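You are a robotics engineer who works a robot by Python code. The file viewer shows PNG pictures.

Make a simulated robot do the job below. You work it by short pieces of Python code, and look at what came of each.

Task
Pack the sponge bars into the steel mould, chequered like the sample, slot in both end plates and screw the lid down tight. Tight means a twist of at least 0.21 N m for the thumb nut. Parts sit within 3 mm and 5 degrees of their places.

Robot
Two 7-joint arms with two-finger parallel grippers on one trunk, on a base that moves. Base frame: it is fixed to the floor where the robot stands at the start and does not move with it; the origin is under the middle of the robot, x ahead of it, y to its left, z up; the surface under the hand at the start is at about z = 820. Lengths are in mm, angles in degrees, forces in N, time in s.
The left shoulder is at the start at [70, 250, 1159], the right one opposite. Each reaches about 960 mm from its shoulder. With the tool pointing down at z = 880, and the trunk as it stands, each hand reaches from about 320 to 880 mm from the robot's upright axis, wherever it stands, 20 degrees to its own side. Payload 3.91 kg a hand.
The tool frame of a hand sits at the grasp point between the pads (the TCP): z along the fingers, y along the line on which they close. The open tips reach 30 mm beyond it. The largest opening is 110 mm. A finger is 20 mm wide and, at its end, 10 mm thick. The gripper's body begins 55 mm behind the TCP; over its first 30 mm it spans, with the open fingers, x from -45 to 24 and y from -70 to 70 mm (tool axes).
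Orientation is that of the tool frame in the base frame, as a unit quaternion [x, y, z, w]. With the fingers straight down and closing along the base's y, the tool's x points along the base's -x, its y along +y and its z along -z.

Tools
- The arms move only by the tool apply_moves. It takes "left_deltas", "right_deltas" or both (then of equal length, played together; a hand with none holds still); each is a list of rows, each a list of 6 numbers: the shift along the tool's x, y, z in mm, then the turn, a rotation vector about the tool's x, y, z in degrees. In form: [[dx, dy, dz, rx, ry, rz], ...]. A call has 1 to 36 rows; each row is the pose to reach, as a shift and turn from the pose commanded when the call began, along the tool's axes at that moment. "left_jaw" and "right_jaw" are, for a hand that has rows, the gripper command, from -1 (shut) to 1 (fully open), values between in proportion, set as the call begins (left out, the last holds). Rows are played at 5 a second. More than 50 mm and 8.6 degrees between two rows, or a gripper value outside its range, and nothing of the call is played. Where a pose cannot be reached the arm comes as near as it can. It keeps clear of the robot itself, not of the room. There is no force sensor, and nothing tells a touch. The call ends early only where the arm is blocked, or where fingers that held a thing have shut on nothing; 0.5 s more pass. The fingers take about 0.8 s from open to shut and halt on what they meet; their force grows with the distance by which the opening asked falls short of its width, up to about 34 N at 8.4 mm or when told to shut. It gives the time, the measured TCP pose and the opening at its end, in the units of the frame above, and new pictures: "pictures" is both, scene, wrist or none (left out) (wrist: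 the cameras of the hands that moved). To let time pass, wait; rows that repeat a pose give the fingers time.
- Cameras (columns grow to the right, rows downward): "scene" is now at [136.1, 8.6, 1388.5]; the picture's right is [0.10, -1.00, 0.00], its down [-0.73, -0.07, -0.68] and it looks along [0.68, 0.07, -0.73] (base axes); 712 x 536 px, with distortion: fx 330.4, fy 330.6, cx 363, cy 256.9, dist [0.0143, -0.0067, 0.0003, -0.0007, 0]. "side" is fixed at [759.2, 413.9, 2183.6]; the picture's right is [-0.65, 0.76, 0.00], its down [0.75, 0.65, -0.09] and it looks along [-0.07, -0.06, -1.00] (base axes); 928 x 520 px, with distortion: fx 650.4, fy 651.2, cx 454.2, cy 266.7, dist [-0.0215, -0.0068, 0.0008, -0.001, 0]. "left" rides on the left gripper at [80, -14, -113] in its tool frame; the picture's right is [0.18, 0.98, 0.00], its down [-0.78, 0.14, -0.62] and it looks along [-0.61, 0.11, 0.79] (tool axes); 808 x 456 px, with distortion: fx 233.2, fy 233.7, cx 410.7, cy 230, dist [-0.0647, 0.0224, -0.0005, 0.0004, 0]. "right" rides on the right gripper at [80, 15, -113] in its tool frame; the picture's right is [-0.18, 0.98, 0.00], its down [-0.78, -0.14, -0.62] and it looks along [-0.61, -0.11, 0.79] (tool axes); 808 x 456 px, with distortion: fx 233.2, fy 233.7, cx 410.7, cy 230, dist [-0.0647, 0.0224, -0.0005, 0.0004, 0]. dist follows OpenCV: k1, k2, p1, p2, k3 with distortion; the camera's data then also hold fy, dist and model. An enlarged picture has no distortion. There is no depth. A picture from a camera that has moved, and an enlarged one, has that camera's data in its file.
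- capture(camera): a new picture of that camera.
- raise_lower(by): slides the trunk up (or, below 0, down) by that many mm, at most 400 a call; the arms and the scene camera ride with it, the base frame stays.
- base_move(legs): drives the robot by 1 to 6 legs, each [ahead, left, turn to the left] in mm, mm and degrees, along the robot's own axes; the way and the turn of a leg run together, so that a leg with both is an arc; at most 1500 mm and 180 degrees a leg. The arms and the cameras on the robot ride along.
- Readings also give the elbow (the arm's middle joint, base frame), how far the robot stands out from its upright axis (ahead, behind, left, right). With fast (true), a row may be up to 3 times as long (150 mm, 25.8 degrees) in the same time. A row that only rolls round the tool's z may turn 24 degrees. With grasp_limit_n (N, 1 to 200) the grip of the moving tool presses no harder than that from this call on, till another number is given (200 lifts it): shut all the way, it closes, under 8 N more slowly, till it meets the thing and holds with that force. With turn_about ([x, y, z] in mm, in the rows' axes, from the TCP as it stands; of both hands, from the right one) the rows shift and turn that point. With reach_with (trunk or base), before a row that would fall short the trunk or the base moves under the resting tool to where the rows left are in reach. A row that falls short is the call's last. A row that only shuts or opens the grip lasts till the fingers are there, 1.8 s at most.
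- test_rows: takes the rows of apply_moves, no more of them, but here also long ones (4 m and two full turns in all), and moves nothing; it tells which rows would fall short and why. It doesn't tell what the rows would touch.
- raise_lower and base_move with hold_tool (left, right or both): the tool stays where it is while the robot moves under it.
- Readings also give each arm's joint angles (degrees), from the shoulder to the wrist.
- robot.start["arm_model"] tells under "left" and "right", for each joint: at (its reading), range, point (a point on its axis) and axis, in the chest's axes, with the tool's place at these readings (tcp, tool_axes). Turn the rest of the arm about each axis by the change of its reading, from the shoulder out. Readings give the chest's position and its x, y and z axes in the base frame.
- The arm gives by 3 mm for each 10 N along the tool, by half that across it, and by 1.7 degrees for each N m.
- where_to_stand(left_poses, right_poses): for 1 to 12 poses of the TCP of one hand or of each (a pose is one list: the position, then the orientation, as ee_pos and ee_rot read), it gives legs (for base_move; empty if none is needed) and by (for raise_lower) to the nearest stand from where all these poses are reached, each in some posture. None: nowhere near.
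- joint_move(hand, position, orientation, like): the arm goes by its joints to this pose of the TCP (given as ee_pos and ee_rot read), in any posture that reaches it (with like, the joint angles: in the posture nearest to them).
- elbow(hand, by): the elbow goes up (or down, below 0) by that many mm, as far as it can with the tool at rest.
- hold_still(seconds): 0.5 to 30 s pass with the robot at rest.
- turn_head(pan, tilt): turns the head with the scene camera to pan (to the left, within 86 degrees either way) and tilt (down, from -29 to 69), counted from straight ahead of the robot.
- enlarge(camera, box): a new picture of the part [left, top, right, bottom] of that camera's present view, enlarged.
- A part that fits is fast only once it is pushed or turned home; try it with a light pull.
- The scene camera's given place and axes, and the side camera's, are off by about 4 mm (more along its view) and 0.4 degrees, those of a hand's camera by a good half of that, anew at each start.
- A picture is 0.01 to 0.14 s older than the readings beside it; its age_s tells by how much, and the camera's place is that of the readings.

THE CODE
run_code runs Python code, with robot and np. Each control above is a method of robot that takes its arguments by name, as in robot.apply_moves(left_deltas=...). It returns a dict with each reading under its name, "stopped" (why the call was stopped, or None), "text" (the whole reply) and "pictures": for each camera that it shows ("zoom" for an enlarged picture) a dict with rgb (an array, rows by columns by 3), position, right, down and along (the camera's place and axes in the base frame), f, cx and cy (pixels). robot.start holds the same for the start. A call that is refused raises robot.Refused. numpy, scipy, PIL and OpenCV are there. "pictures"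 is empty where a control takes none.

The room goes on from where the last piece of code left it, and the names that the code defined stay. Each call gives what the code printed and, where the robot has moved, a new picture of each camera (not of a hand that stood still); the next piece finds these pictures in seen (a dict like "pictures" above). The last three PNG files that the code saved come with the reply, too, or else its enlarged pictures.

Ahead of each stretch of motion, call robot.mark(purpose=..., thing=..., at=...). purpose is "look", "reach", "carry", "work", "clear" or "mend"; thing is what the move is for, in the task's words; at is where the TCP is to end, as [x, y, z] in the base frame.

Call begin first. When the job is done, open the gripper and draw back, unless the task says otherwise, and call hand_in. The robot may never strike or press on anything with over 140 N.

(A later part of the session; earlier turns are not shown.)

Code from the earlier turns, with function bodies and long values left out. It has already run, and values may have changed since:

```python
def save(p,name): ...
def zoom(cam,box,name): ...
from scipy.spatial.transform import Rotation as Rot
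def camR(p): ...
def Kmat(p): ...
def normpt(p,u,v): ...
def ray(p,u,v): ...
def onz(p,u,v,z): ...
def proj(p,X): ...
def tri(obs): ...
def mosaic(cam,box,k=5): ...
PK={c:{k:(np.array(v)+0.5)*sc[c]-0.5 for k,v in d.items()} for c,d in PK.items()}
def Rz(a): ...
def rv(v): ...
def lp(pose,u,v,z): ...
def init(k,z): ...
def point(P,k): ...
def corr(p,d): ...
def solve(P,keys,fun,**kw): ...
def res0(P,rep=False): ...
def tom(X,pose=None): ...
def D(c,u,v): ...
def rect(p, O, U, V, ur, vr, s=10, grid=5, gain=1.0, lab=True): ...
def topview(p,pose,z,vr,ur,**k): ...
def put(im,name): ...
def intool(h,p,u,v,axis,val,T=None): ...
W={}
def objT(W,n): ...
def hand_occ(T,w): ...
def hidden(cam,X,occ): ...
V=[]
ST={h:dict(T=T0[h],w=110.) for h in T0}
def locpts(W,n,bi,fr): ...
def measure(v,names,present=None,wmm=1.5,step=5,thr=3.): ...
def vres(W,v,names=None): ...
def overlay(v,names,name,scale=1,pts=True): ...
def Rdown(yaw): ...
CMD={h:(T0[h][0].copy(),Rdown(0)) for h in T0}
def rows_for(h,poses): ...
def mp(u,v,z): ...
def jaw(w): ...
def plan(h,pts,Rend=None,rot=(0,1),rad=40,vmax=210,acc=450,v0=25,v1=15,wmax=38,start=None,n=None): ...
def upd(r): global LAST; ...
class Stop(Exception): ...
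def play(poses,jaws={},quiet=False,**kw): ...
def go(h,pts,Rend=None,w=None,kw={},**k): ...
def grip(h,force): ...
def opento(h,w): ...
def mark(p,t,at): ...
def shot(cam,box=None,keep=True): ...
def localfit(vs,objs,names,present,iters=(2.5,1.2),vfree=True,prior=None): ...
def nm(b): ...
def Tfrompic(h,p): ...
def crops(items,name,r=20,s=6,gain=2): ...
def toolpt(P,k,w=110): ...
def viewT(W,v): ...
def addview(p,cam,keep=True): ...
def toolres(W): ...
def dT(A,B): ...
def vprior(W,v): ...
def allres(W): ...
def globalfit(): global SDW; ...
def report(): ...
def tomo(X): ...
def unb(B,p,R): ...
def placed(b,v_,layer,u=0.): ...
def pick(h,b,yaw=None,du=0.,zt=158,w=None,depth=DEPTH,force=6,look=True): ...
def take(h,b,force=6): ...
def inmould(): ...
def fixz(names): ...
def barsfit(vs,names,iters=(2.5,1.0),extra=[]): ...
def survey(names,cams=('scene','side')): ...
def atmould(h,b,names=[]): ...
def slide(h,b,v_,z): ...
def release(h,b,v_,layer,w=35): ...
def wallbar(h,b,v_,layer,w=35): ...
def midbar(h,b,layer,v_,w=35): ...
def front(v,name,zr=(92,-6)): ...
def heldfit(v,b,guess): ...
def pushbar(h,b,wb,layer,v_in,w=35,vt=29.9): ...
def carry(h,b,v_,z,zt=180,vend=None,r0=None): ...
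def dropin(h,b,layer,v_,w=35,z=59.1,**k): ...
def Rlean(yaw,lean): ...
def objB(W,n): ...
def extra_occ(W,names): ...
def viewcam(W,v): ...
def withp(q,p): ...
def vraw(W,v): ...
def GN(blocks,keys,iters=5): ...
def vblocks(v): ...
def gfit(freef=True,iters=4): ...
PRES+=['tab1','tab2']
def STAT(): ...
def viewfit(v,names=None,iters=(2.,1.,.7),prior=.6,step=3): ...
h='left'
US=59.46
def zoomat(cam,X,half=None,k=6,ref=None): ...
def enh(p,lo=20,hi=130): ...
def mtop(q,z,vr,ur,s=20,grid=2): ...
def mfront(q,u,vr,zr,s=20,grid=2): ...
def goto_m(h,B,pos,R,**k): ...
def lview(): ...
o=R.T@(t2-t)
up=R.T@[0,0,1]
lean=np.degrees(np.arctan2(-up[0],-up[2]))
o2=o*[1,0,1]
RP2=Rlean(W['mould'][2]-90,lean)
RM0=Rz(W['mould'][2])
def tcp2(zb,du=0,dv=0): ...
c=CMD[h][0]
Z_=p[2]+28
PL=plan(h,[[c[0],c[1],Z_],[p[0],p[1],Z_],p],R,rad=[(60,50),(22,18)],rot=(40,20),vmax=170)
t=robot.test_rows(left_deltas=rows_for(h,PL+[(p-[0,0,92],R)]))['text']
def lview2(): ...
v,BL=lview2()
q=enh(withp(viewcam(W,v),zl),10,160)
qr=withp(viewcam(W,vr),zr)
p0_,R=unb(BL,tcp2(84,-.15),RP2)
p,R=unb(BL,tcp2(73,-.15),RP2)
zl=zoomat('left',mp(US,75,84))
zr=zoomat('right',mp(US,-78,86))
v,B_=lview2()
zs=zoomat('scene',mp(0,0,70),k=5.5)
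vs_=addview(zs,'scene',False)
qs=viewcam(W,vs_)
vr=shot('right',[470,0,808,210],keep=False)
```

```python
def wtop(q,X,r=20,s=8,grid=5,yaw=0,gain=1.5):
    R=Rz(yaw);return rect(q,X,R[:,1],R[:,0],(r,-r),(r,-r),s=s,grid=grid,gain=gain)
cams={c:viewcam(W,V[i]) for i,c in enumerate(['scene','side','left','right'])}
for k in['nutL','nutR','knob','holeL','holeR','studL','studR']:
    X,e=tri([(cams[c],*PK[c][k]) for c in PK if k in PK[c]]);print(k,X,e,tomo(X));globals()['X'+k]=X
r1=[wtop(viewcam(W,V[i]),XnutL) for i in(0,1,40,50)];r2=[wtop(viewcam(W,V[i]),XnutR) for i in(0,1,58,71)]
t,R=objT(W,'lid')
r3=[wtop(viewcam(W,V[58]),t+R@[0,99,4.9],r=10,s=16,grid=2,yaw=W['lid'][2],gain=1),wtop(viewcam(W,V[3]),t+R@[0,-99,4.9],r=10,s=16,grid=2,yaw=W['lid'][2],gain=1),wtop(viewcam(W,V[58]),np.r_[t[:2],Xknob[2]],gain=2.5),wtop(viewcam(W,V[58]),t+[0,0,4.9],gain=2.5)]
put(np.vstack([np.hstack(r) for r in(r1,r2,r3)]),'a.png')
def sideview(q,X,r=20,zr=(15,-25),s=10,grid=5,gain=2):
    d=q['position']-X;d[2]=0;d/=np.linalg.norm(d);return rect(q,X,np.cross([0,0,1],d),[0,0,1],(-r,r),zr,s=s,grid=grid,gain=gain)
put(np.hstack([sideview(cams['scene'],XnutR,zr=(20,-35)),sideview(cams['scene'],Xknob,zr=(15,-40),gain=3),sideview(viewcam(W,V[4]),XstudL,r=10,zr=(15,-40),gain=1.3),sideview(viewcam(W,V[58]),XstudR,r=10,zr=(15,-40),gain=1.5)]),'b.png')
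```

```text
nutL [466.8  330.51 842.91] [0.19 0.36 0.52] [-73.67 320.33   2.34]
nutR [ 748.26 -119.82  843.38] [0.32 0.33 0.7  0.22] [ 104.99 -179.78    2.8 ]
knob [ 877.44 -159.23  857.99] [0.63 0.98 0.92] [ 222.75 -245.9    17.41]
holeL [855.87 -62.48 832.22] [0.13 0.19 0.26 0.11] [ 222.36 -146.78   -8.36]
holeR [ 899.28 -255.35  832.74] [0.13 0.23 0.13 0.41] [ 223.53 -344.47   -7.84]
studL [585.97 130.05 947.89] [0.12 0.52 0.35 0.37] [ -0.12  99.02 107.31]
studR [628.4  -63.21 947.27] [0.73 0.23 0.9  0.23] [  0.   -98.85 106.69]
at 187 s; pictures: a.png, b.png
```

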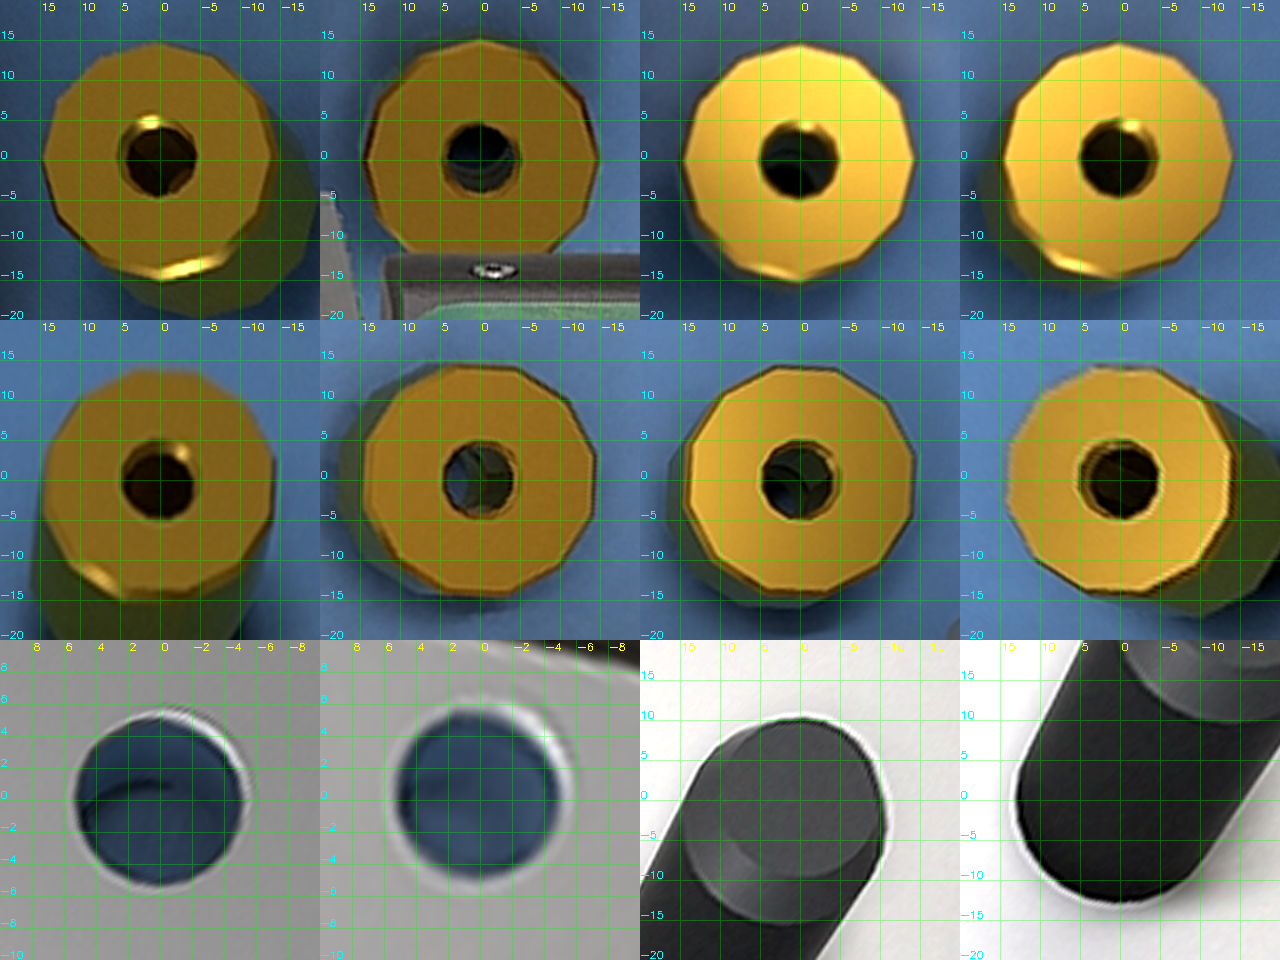

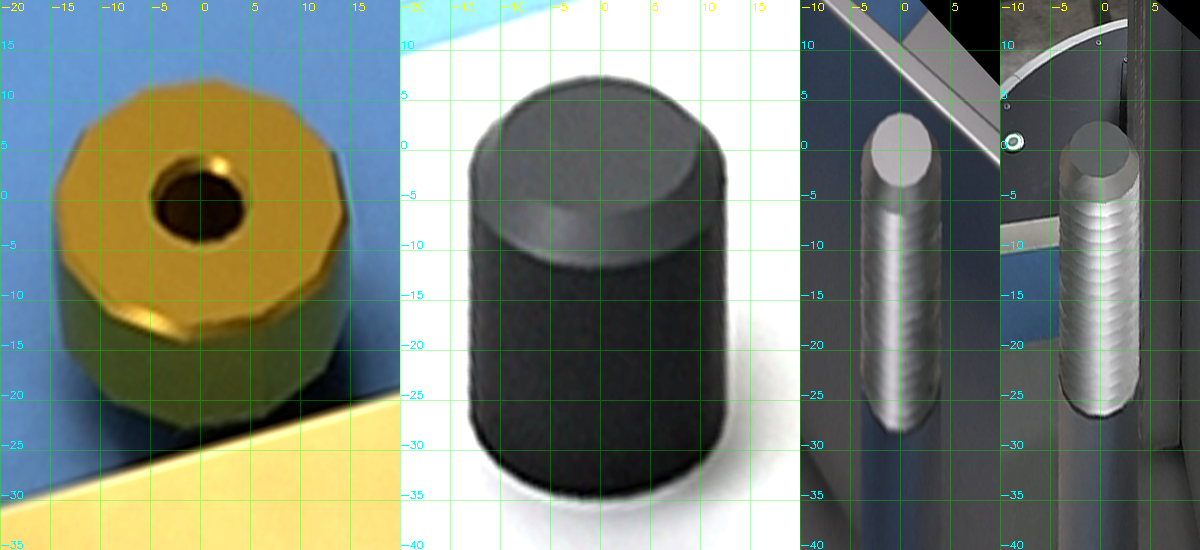

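```python
mark('clear','end plate',tcp2(40))
play({'left':[(CMD['left'][0]+[0,0,3],CMD['left'][1])]},{'left':jaw(20)})
W['tabF']=np.r_[mp(US,0,104),0,0,W['mould'][2]]
XnutL=np.array([466.7,330.7,843.2]);XnutR=np.array([748.2,-119.7,843.2])
gL_=XnutL+[0,0,17.5];BL=np.array([-.3,-.9,1.1,-.13,.25,.36]);p,R=unb(BL,gL_,Rdown(15));c=CMD['left'][0]
PL=plan('left',[[c[0],c[1],1003],[p[0],p[1],1003],p],R,rad=[(25,40),(90,100)],rot=(35,35))
RLID=Rlean(W['lid'][2],20);gR_=np.r_[W['lid'][:2],832.3+14]-RLID@[0,0,21.5]
BR=np.array([-1.3,-2.,2.1,.2,.1,0]);p2,R2_=unb(BR,gR_,RLID)
PR=plan('right',[p2+[0,0,70],p2],R2_,rad=[(80,45)],rot=(0,110),n=len(PL))
t=robot.test_rows(left_deltas=rows_for('left',PL),right_deltas=rows_for('right',PR))['text'];print(t,len(PL));assert 'every row' in t
mark('reach','lid',gR_);play({'left':PL,'right':PR},{'left':jaw(42),'right':jaw(42)})
vR=addview(mosaic('right',[60,0,760,280],2),'right');BR=viewfit(vR);overlay(vR,PRES,'a.png',.9)
t,R=viewT(W,vR);print('knob axis in tool',R.T@(np.r_[W['lid'][:2],846.3]-t))
vL=addview(mosaic('left',[0,0,560,280],2),'left');BL=viewfit(vL)
t,R=viewT(W,vL);print('nut in tool',R.T@(XnutL-t))
def nutview(h,v,z=17.5,name='b.png'):
    p=robot.enlarge(camera=h,box=[340,160,475,236])['pictures']['zoom'];q=withp(viewcam(W,v),p);t,R=viewT(W,v)
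    im=rect(q,t+R@[0,0,z],R[:,1],R[:,0],(-20,20),(24,-18),s=12,grid=5,gain=1.2)
    if name: put(im,name)
    return p,im
nutview('left',vL);
```

```text
t=188.0 left n=1 pos [664.   48.9 957.9] err [ 0.37 -1.31  0.81] [-0.39  0.15  0.26] w 20.3 j [ 86  25 -86  84  91 -78 -20]
every row is in reach 18
t=192.7 left n=18 pos [466.  330.4 860.5] err [-1.  -1.2  0.9] [-0.48  0.32  0.06] w 42.3 j [ 81  68 -97 121  79 -78  69]
t=192.7 right n=18 pos [ 870.6 -159.3  866.5] err [-1.23 -0.45  2.1 ] [-0.06  0.14 -0.03] w 40.4 j [  79   11  -82   36 -106   65 -167]
bias [-0.58 -0.09  1.29  0.15 -0.06 -0.06] vis-read [ 0.65  0.37 -0.8   0.21 -0.21 -0.03] sd [0.09 0.26 0.1  0.09 0.09 0.07]
knob axis in tool [ 0.83 -1.67 20.36]
bias [-0.21 -0.92  1.55 -0.43  0.3   0.15] vis-read [ 0.79  0.28  0.65  0.05 -0.02  0.09] sd [0.66 0.78 0.69 0.14 0.11 0.12]
nut in tool [ 0.04  0.13 17.95]
at 193 s; pictures: scene, right, left, side, a.png, b.png
```

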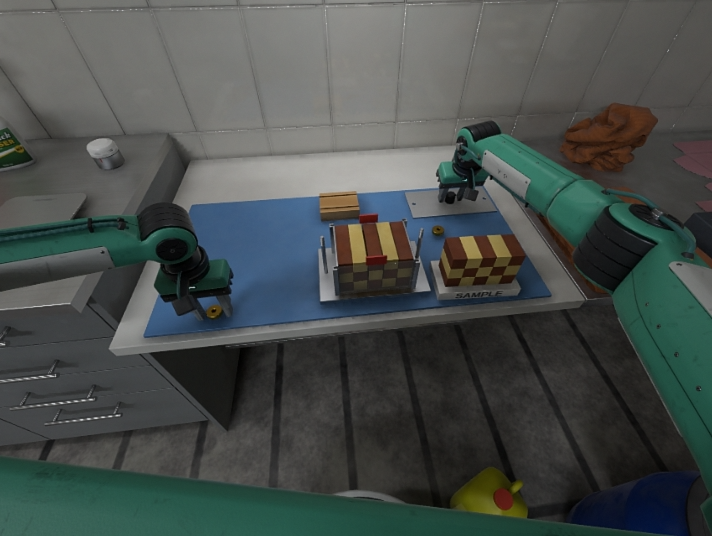

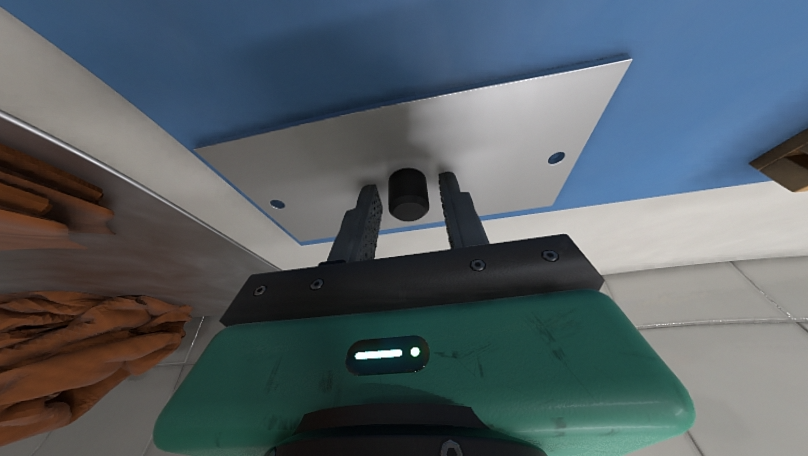

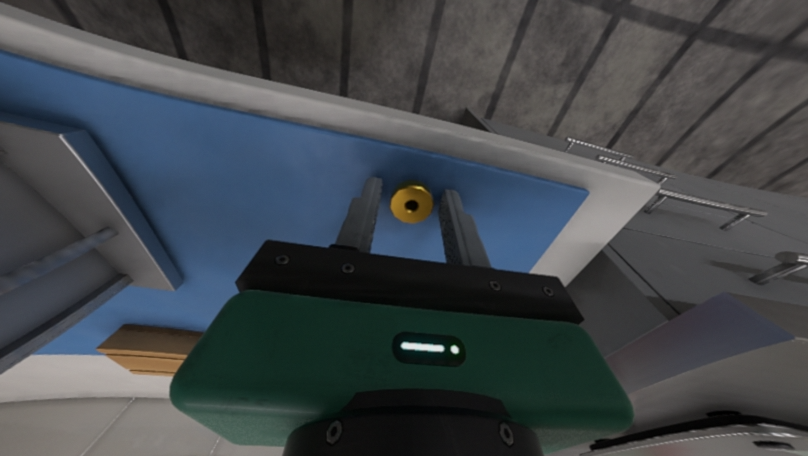

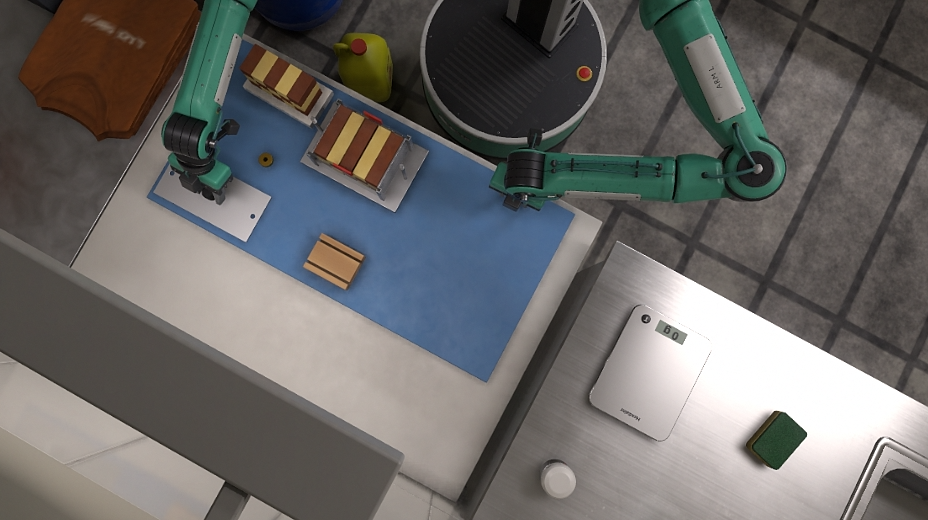

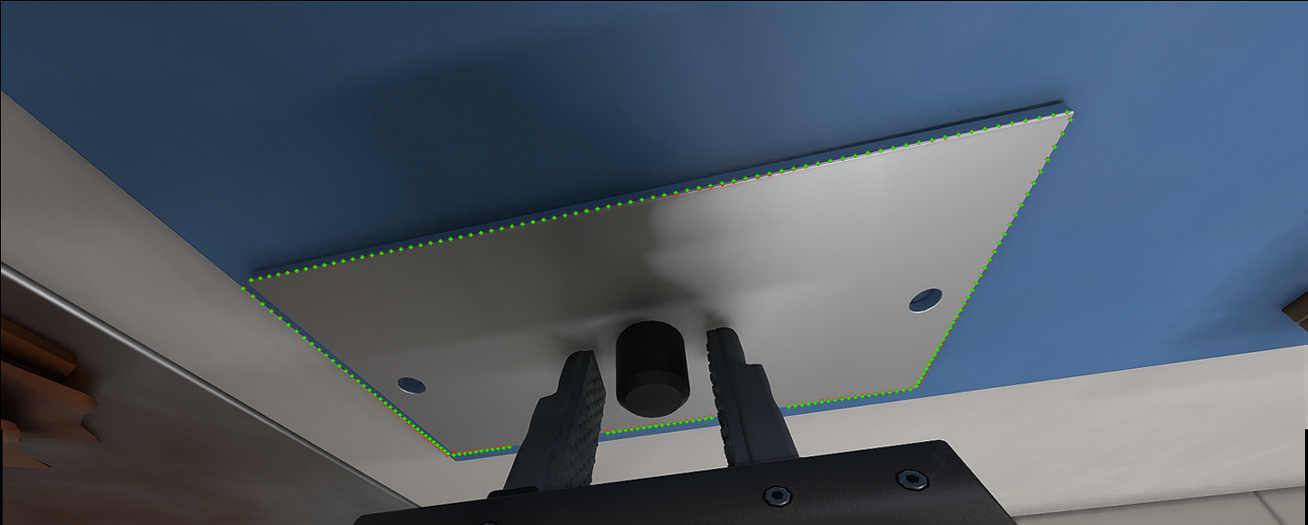

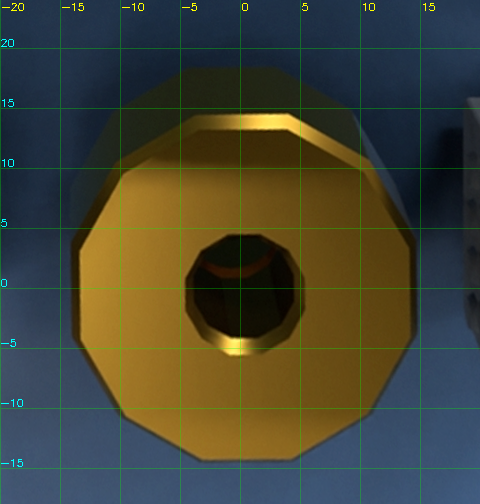

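```python
h='right'
play({'left':[CMD['left']],'right':[(CMD[h][0]+Rz(12.7)@[0,-1.5,.5],CMD[h][1])]},{'left':-1.,'right':-1.},grasp_limit_n=32)
assert 22<ST[h]['w']<27
PRES.remove('lid');PRES+=['tabN','tabF']
def lidfit(v,guess,iters=(3,1.2,.8)):
    t,R=viewT(W,v);Rl=R@guess[1];e=Rot.from_matrix(Rl).as_euler('xyz',degrees=True);W['lidh']=np.r_[t+R@guess[0],e]
    for wmm in iters:
        measure(v,['lidh'],['mould'],wmm=wmm,step=3)
        Q,sd,s=solve(W,['lidh'],lambda Q:vres(Q,v,['lidh']),max_nfev=25);W.update(Q)
    v['held']=('lidh',v['obs'].pop('lidh'));tl,Rl=objT(W,'lidh');return R.T@(tl-t),R.T@Rl
t,R=viewT(W,vR);tl,Rl=objT(W,'lid');LH=(R.T@(tl-t)*[1,0,1],R.T@Rl)
v=shot(h,[170,20,660,290],keep=False);LH=lidfit(v,LH);print(LH[0],W['lidh'])
def lidtcp(z,du=0,dv=0,dyaw=0):
    R=Rz(W['mould'][2]+dyaw)@LH[1].T;return mp(du,dv,z)-R@LH[0],R
BR=np.array([-1.5,-1.2,1.,.05,.05,-.1]);p,R=unb(BR,*lidtcp(115));c=CMD[h][0];Z_=p[2]+22
PR=plan(h,[[c[0]-6,c[1],Z_],[p[0],p[1],Z_],p],R,rad=[(70,60),(20,15)],vmax=160,acc=350)
t=robot.test_rows(right_deltas=rows_for(h,PR+[(p-[0,0,32],R)]))['text'];print(t);assert 'every row' in t
mark('carry','lid',lidtcp(84)[0]);play({h:PR})
```

```text
t=193.7 left n=1 pos [465.3 329.6 861.4] err [-1.7 -2.   1.8] [-0.23  0.12  0.18] w 28.8 j [ 81  68 -96 121  79 -79  70]
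t=193.7 right n=1 pos [ 870.6 -161.   866. ] err [-1.56 -0.69  1.1 ] [-0.06  0.14 -0.03] w 25.1 j [  79   11  -82   36 -106   65 -167]
[ 6.94 -1.23 38.28] [ 878.34 -160.16  829.13    0.09    0.38   12.83]
every row is in reach
t=197.6 right n=18 pos [600.1  32.8 993.7] err [-1.8  -1.66  0.81] [-0.21 -0.14  0.17] w 25.1 j [  87   16  -84   98 -112   89 -111]
at 198 s; pictures: scene, right, left, side, 366_zoom.png
```

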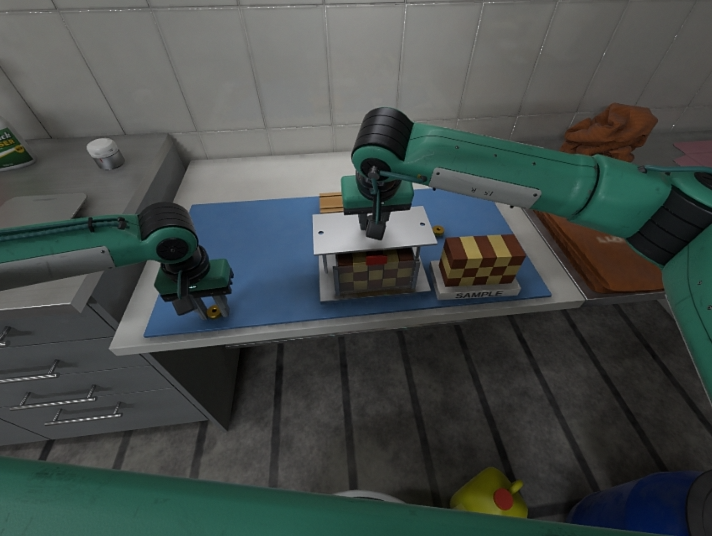

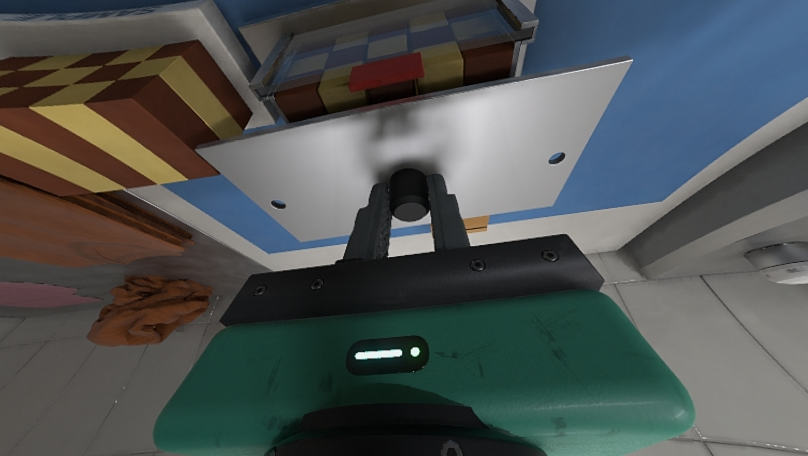

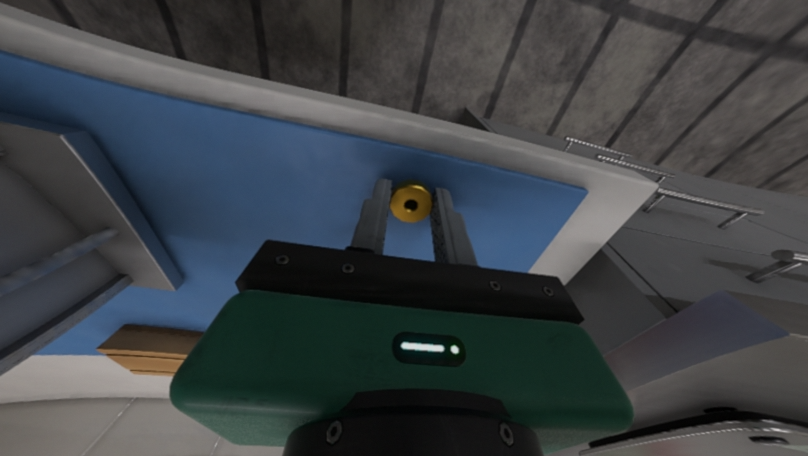

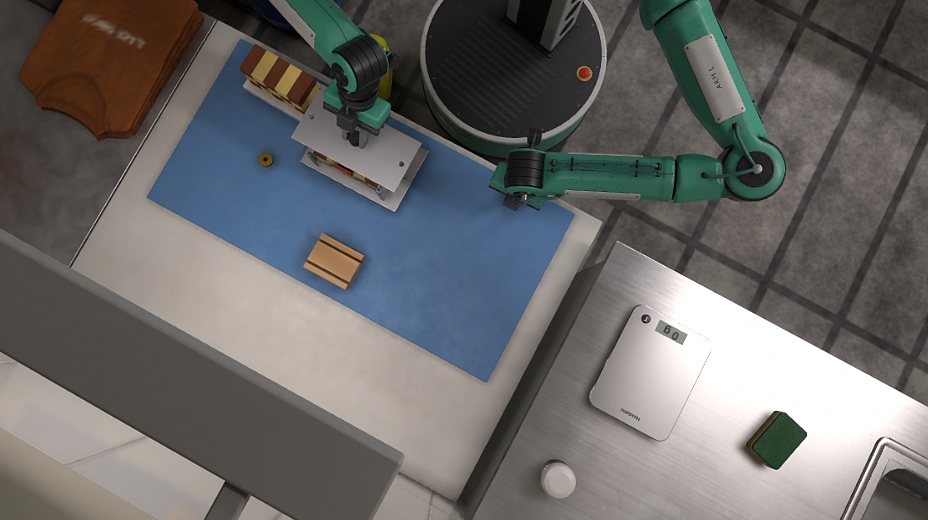

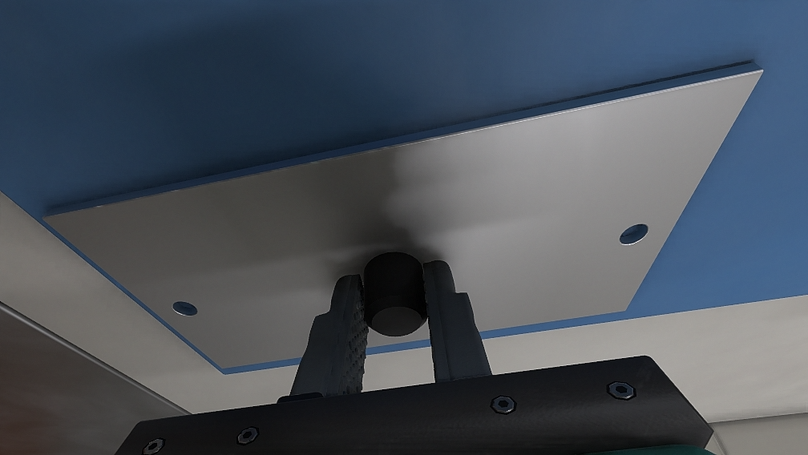

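```python
def lidsurvey(z):
    vs=[addview(zoomat('scene',mp(0,0,75),k=5),'scene',False),addview(zoomat('side',mp(0,0,90),k=4.2),'side',False),addview(mosaic('right',[150,0,680,260],2.2),'right',False)]
    t,R=viewT(W,vs[2]);W['lidh']=np.r_[t+R@LH[0],Rot.from_matrix(R@LH[1]).as_euler('xyz',degrees=True)]
    PRES.append('lidh')
    for v in vs: viewfit(v,['mould'])
    for wmm in(2.5,1.,.7):
        for v in vs: measure(v,['lidh','mould'],PRES,wmm=wmm,step=3)
        ks=['lidh']+['v%d'%v['id'] for v in vs]
        sd,_=GN([b for v in vs for b in vblocks(v)],ks,4)
    PRES.remove('lidh');tl,Rl=objT(W,'lidh')
    print('lid',tomo(tl),W['lidh'][3:]-[0,0,W['mould'][2]],sd['lidh'],'holes',[tomo(tl+Rl@[0,s*99,0]) for s in(1,-1)])
    t,R=viewT(W,vs[2]);print('in tool',R.T@(tl-t),'bias',dT((t,R),CMD['right']))
    return vs
vs=lidsurvey(115)
overlay(vs[0],['lidh','mould'],'a.png',1.4);overlay(vs[1],['lidh','mould'],'b.png',1.3)
tl,Rl=objT(W,'lidh')
put(np.vstack([np.hstack([wtop(viewcam(W,v),tl+Rl@[0,s*99,4.9],r=10,s=16,grid=2,yaw=W['mould'][2],gain=1) for v in vs]) for s in(1,-1)]),'c.png')
```

```text
bias [-2.29 -1.53  0.99 -0.13 -0.04  0.1 ] vis-read [-0.49  0.13  0.17  0.08  0.1  -0.07] sd [0.15 0.17 0.19 0.07 0.08 0.06]
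lid [  0.06   0.66 114.22] [-0.11 -0.44  0.21] [0.06 0.07 0.14 0.06 0.08 0.04] holes [array([ -0.3 ,  99.65, 114.02]), array([  0.43, -98.34, 114.41])]
in tool [ 6.4  -0.3  39.61] bias [-2.4  -1.56  1.27 -0.12 -0.07  0.11]
at 198 s; pictures: a.png, b.png, c.png
```

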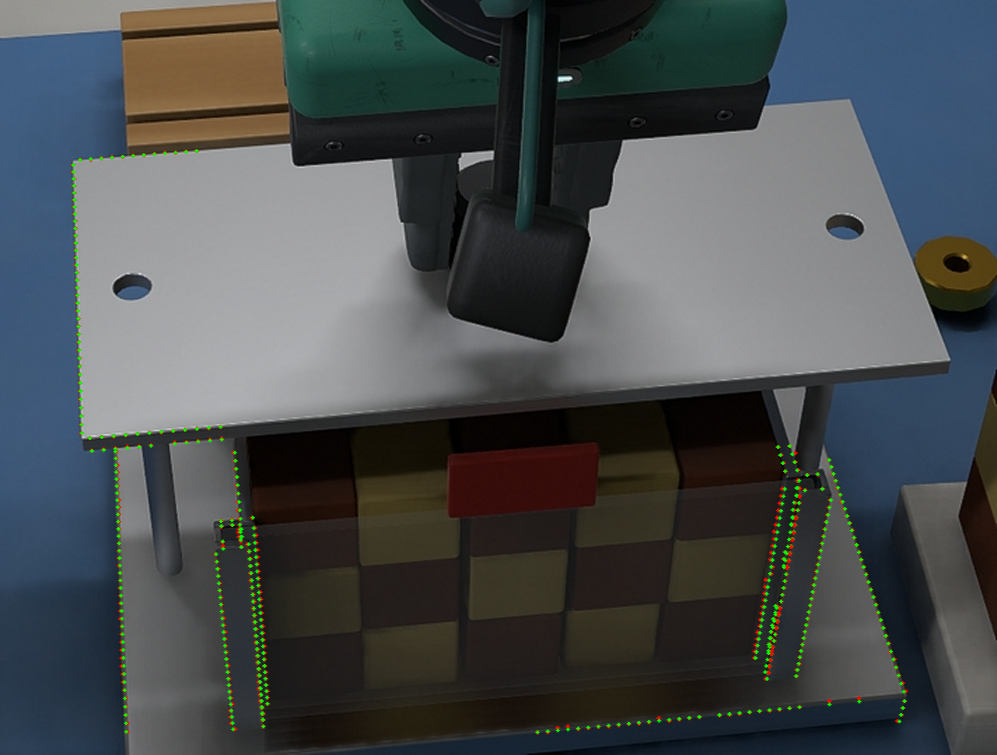

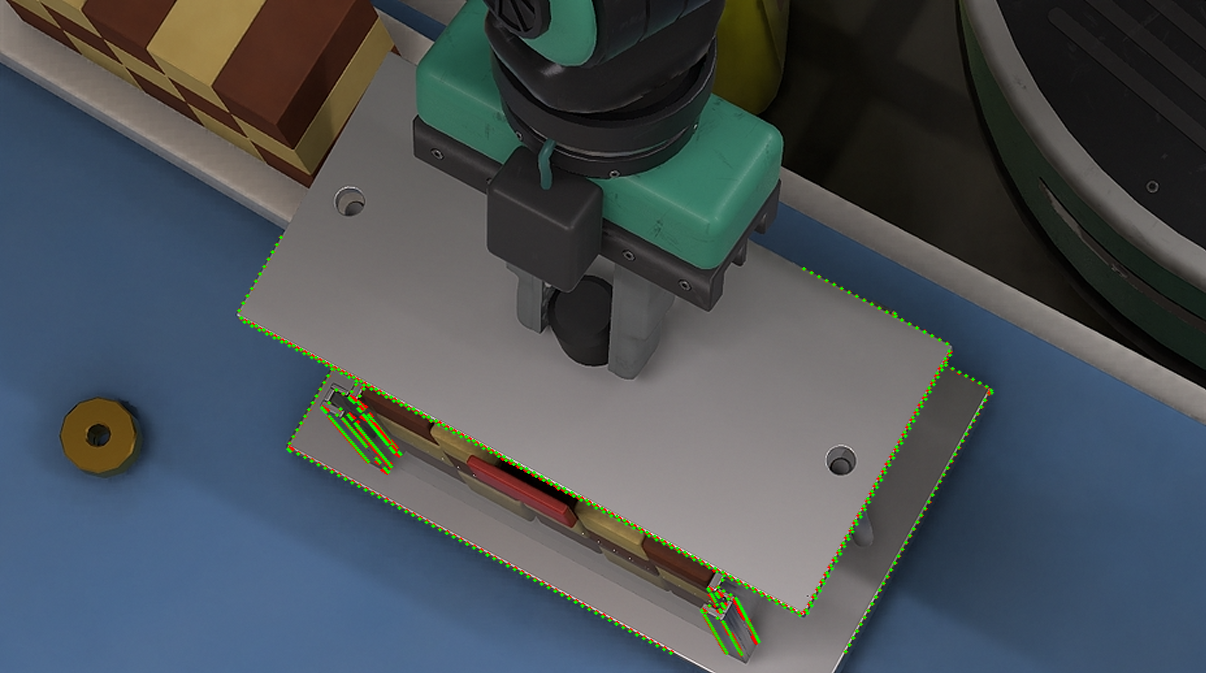

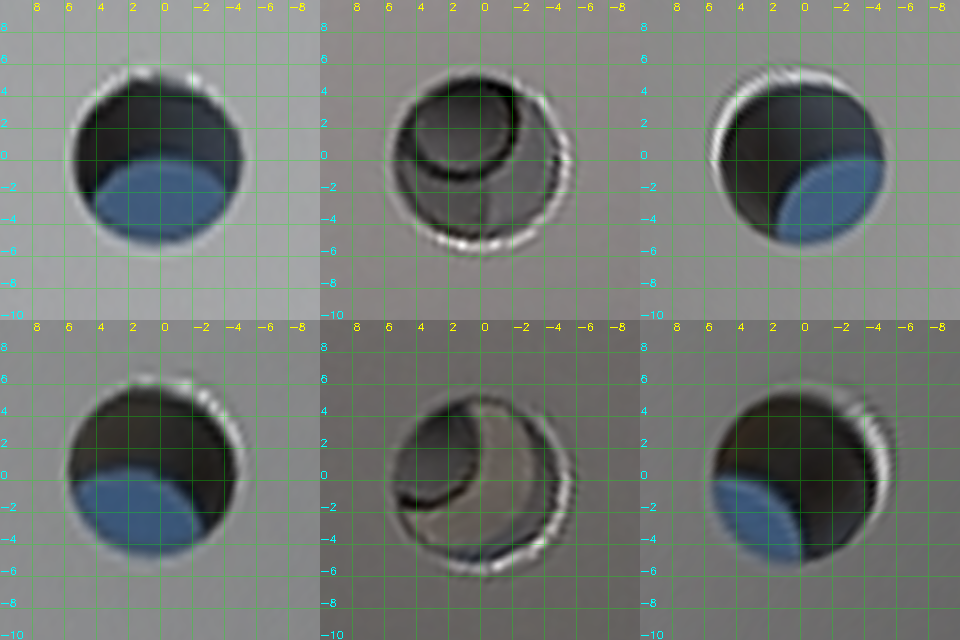

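```python
c,Rc=CMD[h];d=RM0@[-.1,-.7,0];Rn=rv(RM0@[.1,.35,-.15])@Rc
go(h,[c+d+[0,0,-6],c+d+[0,0,-30.4]],Rn,vmax=30,rad=2,rot=(0,24))
vs=lidsurvey(84);save(vs[0]['p'],'a.png');save(vs[1]['p'],'b.png')
```

```text
t=199.1 right n=6 pos [600.4  32.9 964. ] err [-1.55 -0.85  1.51] [-0.21 -0.   -0.14] w 25.1 j [  85   16  -86   98 -114   87 -111]
bias [-1.81 -1.03  2.13 -0.22  0.17 -0.17] vis-read [-0.25 -0.18  0.62 -0.01  0.17 -0.03] sd [0.1  0.15 0.21 0.08 0.07 0.06]
lid [ 0.12  0.37 84.98] [-0.05  0.08 -0.27] [0.06 0.07 0.15 0.06 0.09 0.04] holes [array([ 0.58, 99.37, 84.89]), array([ -0.34, -98.63,  85.07])]
in tool [ 6.41 -0.25 39.58] bias [-1.96 -1.1   2.47 -0.16  0.09 -0.2 ]
at 199 s; pictures: scene, right, side, a.png, b.png
```

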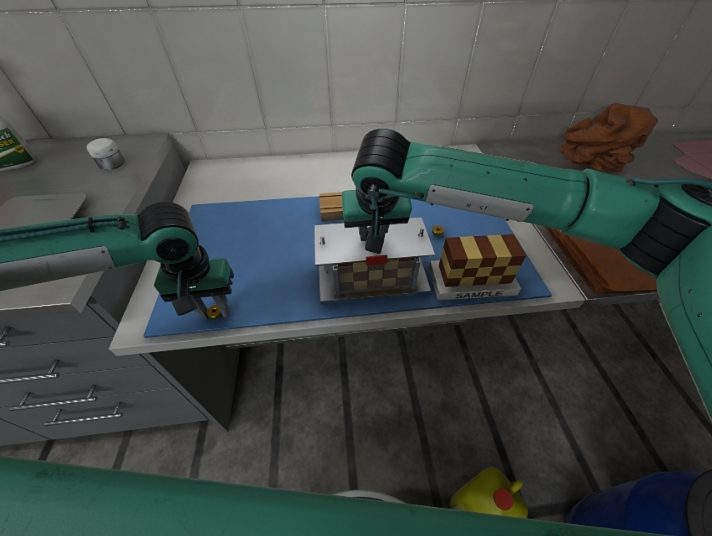

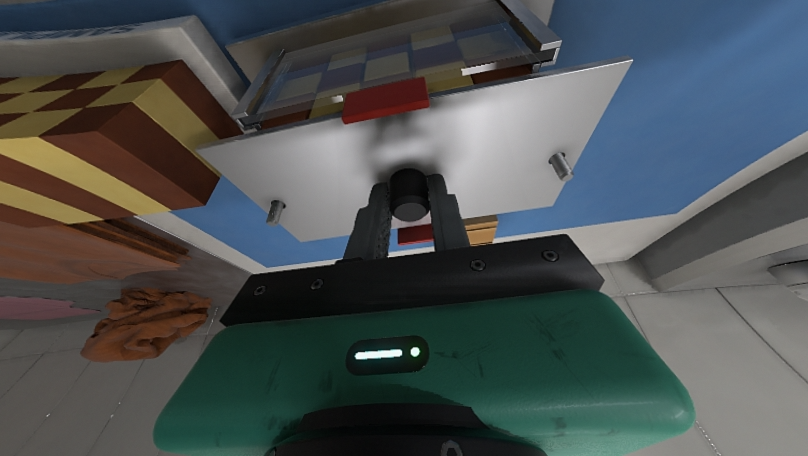

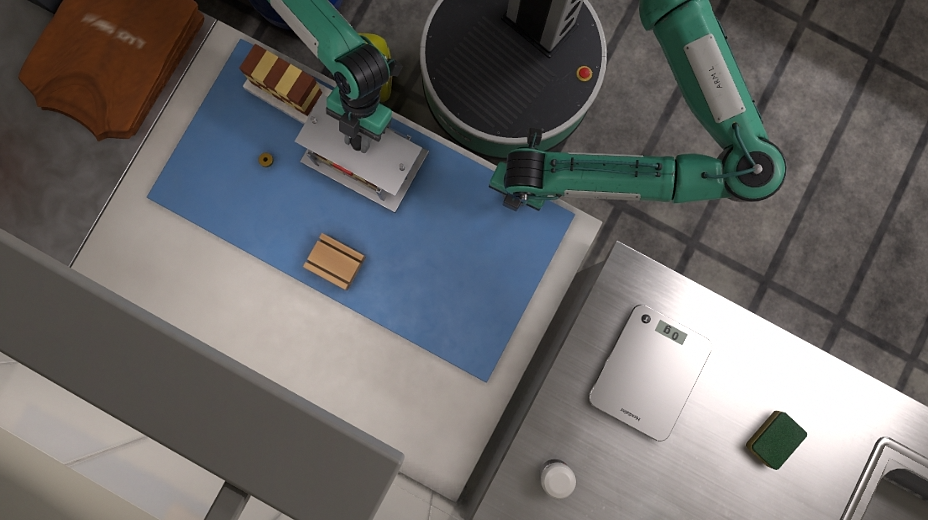

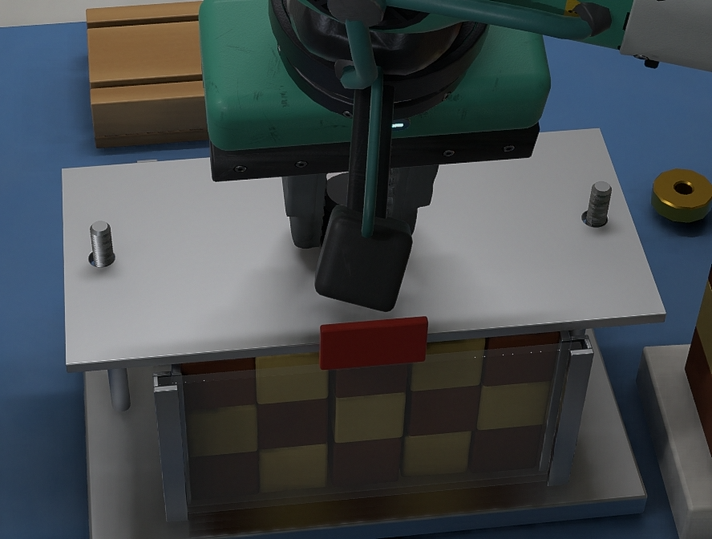

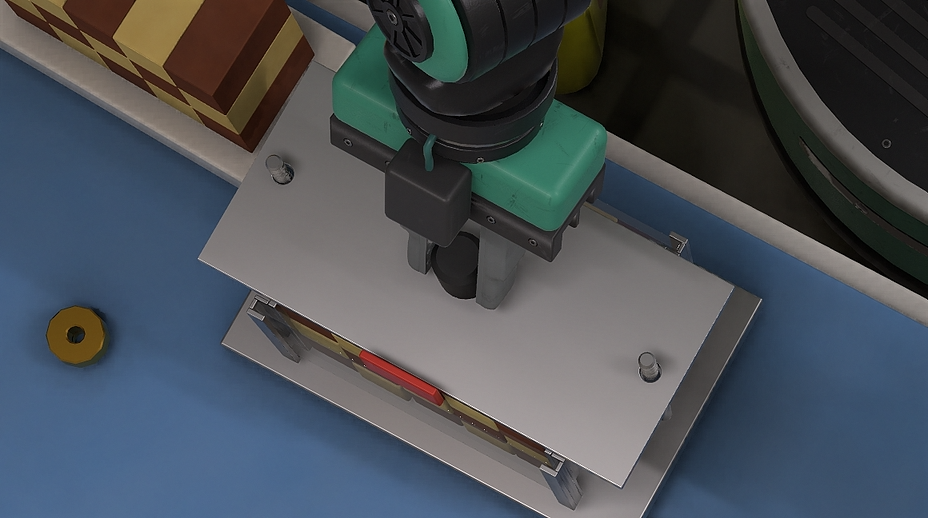

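```python
mark('clear','lid',CMD['right'][0]+[0,0,50]);play({'right':[(CMD['right'][0]+[0,0,.8],CMD['right'][1])]},{'right':jaw(42)})
W['lidm']=W['lidh'].copy();PRES.append('lidm')
gR_=XnutR+[0,0,17.8];BR=np.array([-.7,-1.6,1.9,.15,-.05,.05]);p2,R2_=unb(BR,gR_,Rdown(26.5));c=CMD['right'][0]
a=dict(h='right',pts=[[c[0],c[1],1012],[p2[0],p2[1],1012],p2],Rend=R2_,rad=[(20,30),(45,70)],rot=(35,70))
NO={'left':np.array([-.6,0,0])}
BL=np.array([.6,-.4,1.7,-.1,.25,.1]);RN=Rdown(100);p,R=unb(BL,mp(0,99,146)-RN@NO['left'],RN);c=CMD['left'][0]
b_=dict(h='left',pts=[[c[0],c[1],1010],[p[0],p[1],1010],p],Rend=R,rad=[(110,90),(30,20)],rot=(25,15))
n=max(len(plan(**a)),len(plan(**b_)));PR=plan(**a,n=n);PL=plan(**b_,n=n+2)
t=robot.test_rows(left_deltas=rows_for('left',PL),right_deltas=rows_for('right',PR+PR[-1:]*2))['text'];print(t,n);assert 'every row' in t
mark('carry','thumb nut',mp(0,99,141));play({'left':PL,'right':PR})
print(LAST['text'])
vL=addview(mosaic('left',[150,0,680,260],2.2),'left');BL=viewfit(vL);t,R=viewT(W,vL);print('tcp',tomo(t),'nut',tomo(t+R@[-.6,0,34]));overlay(vL,PRES,'a.png',1)
vR=addview(mosaic('right',[250,0,808,260],2),'right');BR=viewfit(vR);t,R=viewT(W,vR);print('nutR in tool',R.T@(XnutR-t))
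put(np.hstack([nutview('left',vL,17.9,None)[1],nutview('right',vR,17.8,None)[1]]),'b.png')
zs=zoomat('scene',mp(0,99,110));save(zs,'c.png')
```

```text
t=199.8 right n=1 pos [600.5  32.6 964. ] err [-1.45 -1.15  0.71] [-0.22  0.11 -0.14] w 42.2 j [  85   16  -86   98 -113   87 -111]
every row is in reach 15
t=204.2 left n=17 pos [585.7 131.1 986.8] err [0.1  1.23 1.92] [-0.09  0.09  0.08] w 28.8 j [ 93  34 -90 100  92 -90 166]
t=204.2 right n=17 pos [ 747.6 -118.8  861.7] err [-1.3 -0.7  2.6] [ 0.26 -0.02  0.04] w 42.2 j [  79   17  -86   58 -100   85 -165]
time: 204.2
left_ee_pos: [585.7, 131.1, 986.8]
left_ee_rot: [0.766, -0.643, 0.001, -0.001]
left_grip_width: 28.8
left_joint angles: [92.9, 34.4, -90.5, 100.3, 92.2, -90.5, 165.9]
left_elbow: [408.1, 458.2, 1173.5]
right_ee_pos: [747.6, -118.8, 861.7]
right_ee_rot: [-0.229, 0.973, 0.001, 0.0]
right_grip_width: 42.2
right_joint angles: [79.2, 16.9, -85.5, 58.1, -99.5, 85.4, -165.4]
right_elbow: [450.3, -347.8, 1084.4]
left joints allow a turn about the tool's z of: [330.0, 0.0]
right joints allow a turn about the tool's z of: [340.0, 0.0]
trunk travel left (down, up): [-594.0, 346.0]
robot x, y, heading: [-0.7, 0.7, -0.1]
stands out: [803.0, 290.0, 529.0, 423.0]
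chest position: [6.0, 1.0, 1157.4]
chest axes: [[1.0, 0.0, -0.0049], [0.0, 1.0, -0.0004], [0.0049, 0.0004, 1.0]]
head pan, tilt: [5.5, 46.8]
bias [ 0.98 -0.26  1.12  0.02  0.14  0.24] vis-read [ 0.88 -1.49 -0.8   0.1   0.06  0.16] sd [0.19 0.18 0.19 0.12 0.14 0.06]
tcp [  0.38  98.46 145.42] nut [  0.48  99.11 111.42]
bias [-1.74 -1.03  2.25  0.37  0.07  0.15] vis-read [-0.44 -0.33 -0.35  0.11  0.09  0.11] sd [0.21 0.31 0.22 0.14 0.1  0.13]
nutR in tool [-0.67 -1.05 18.14]
at 204 s; pictures: scene, right, left, side, a.png, b.png, c.png
```

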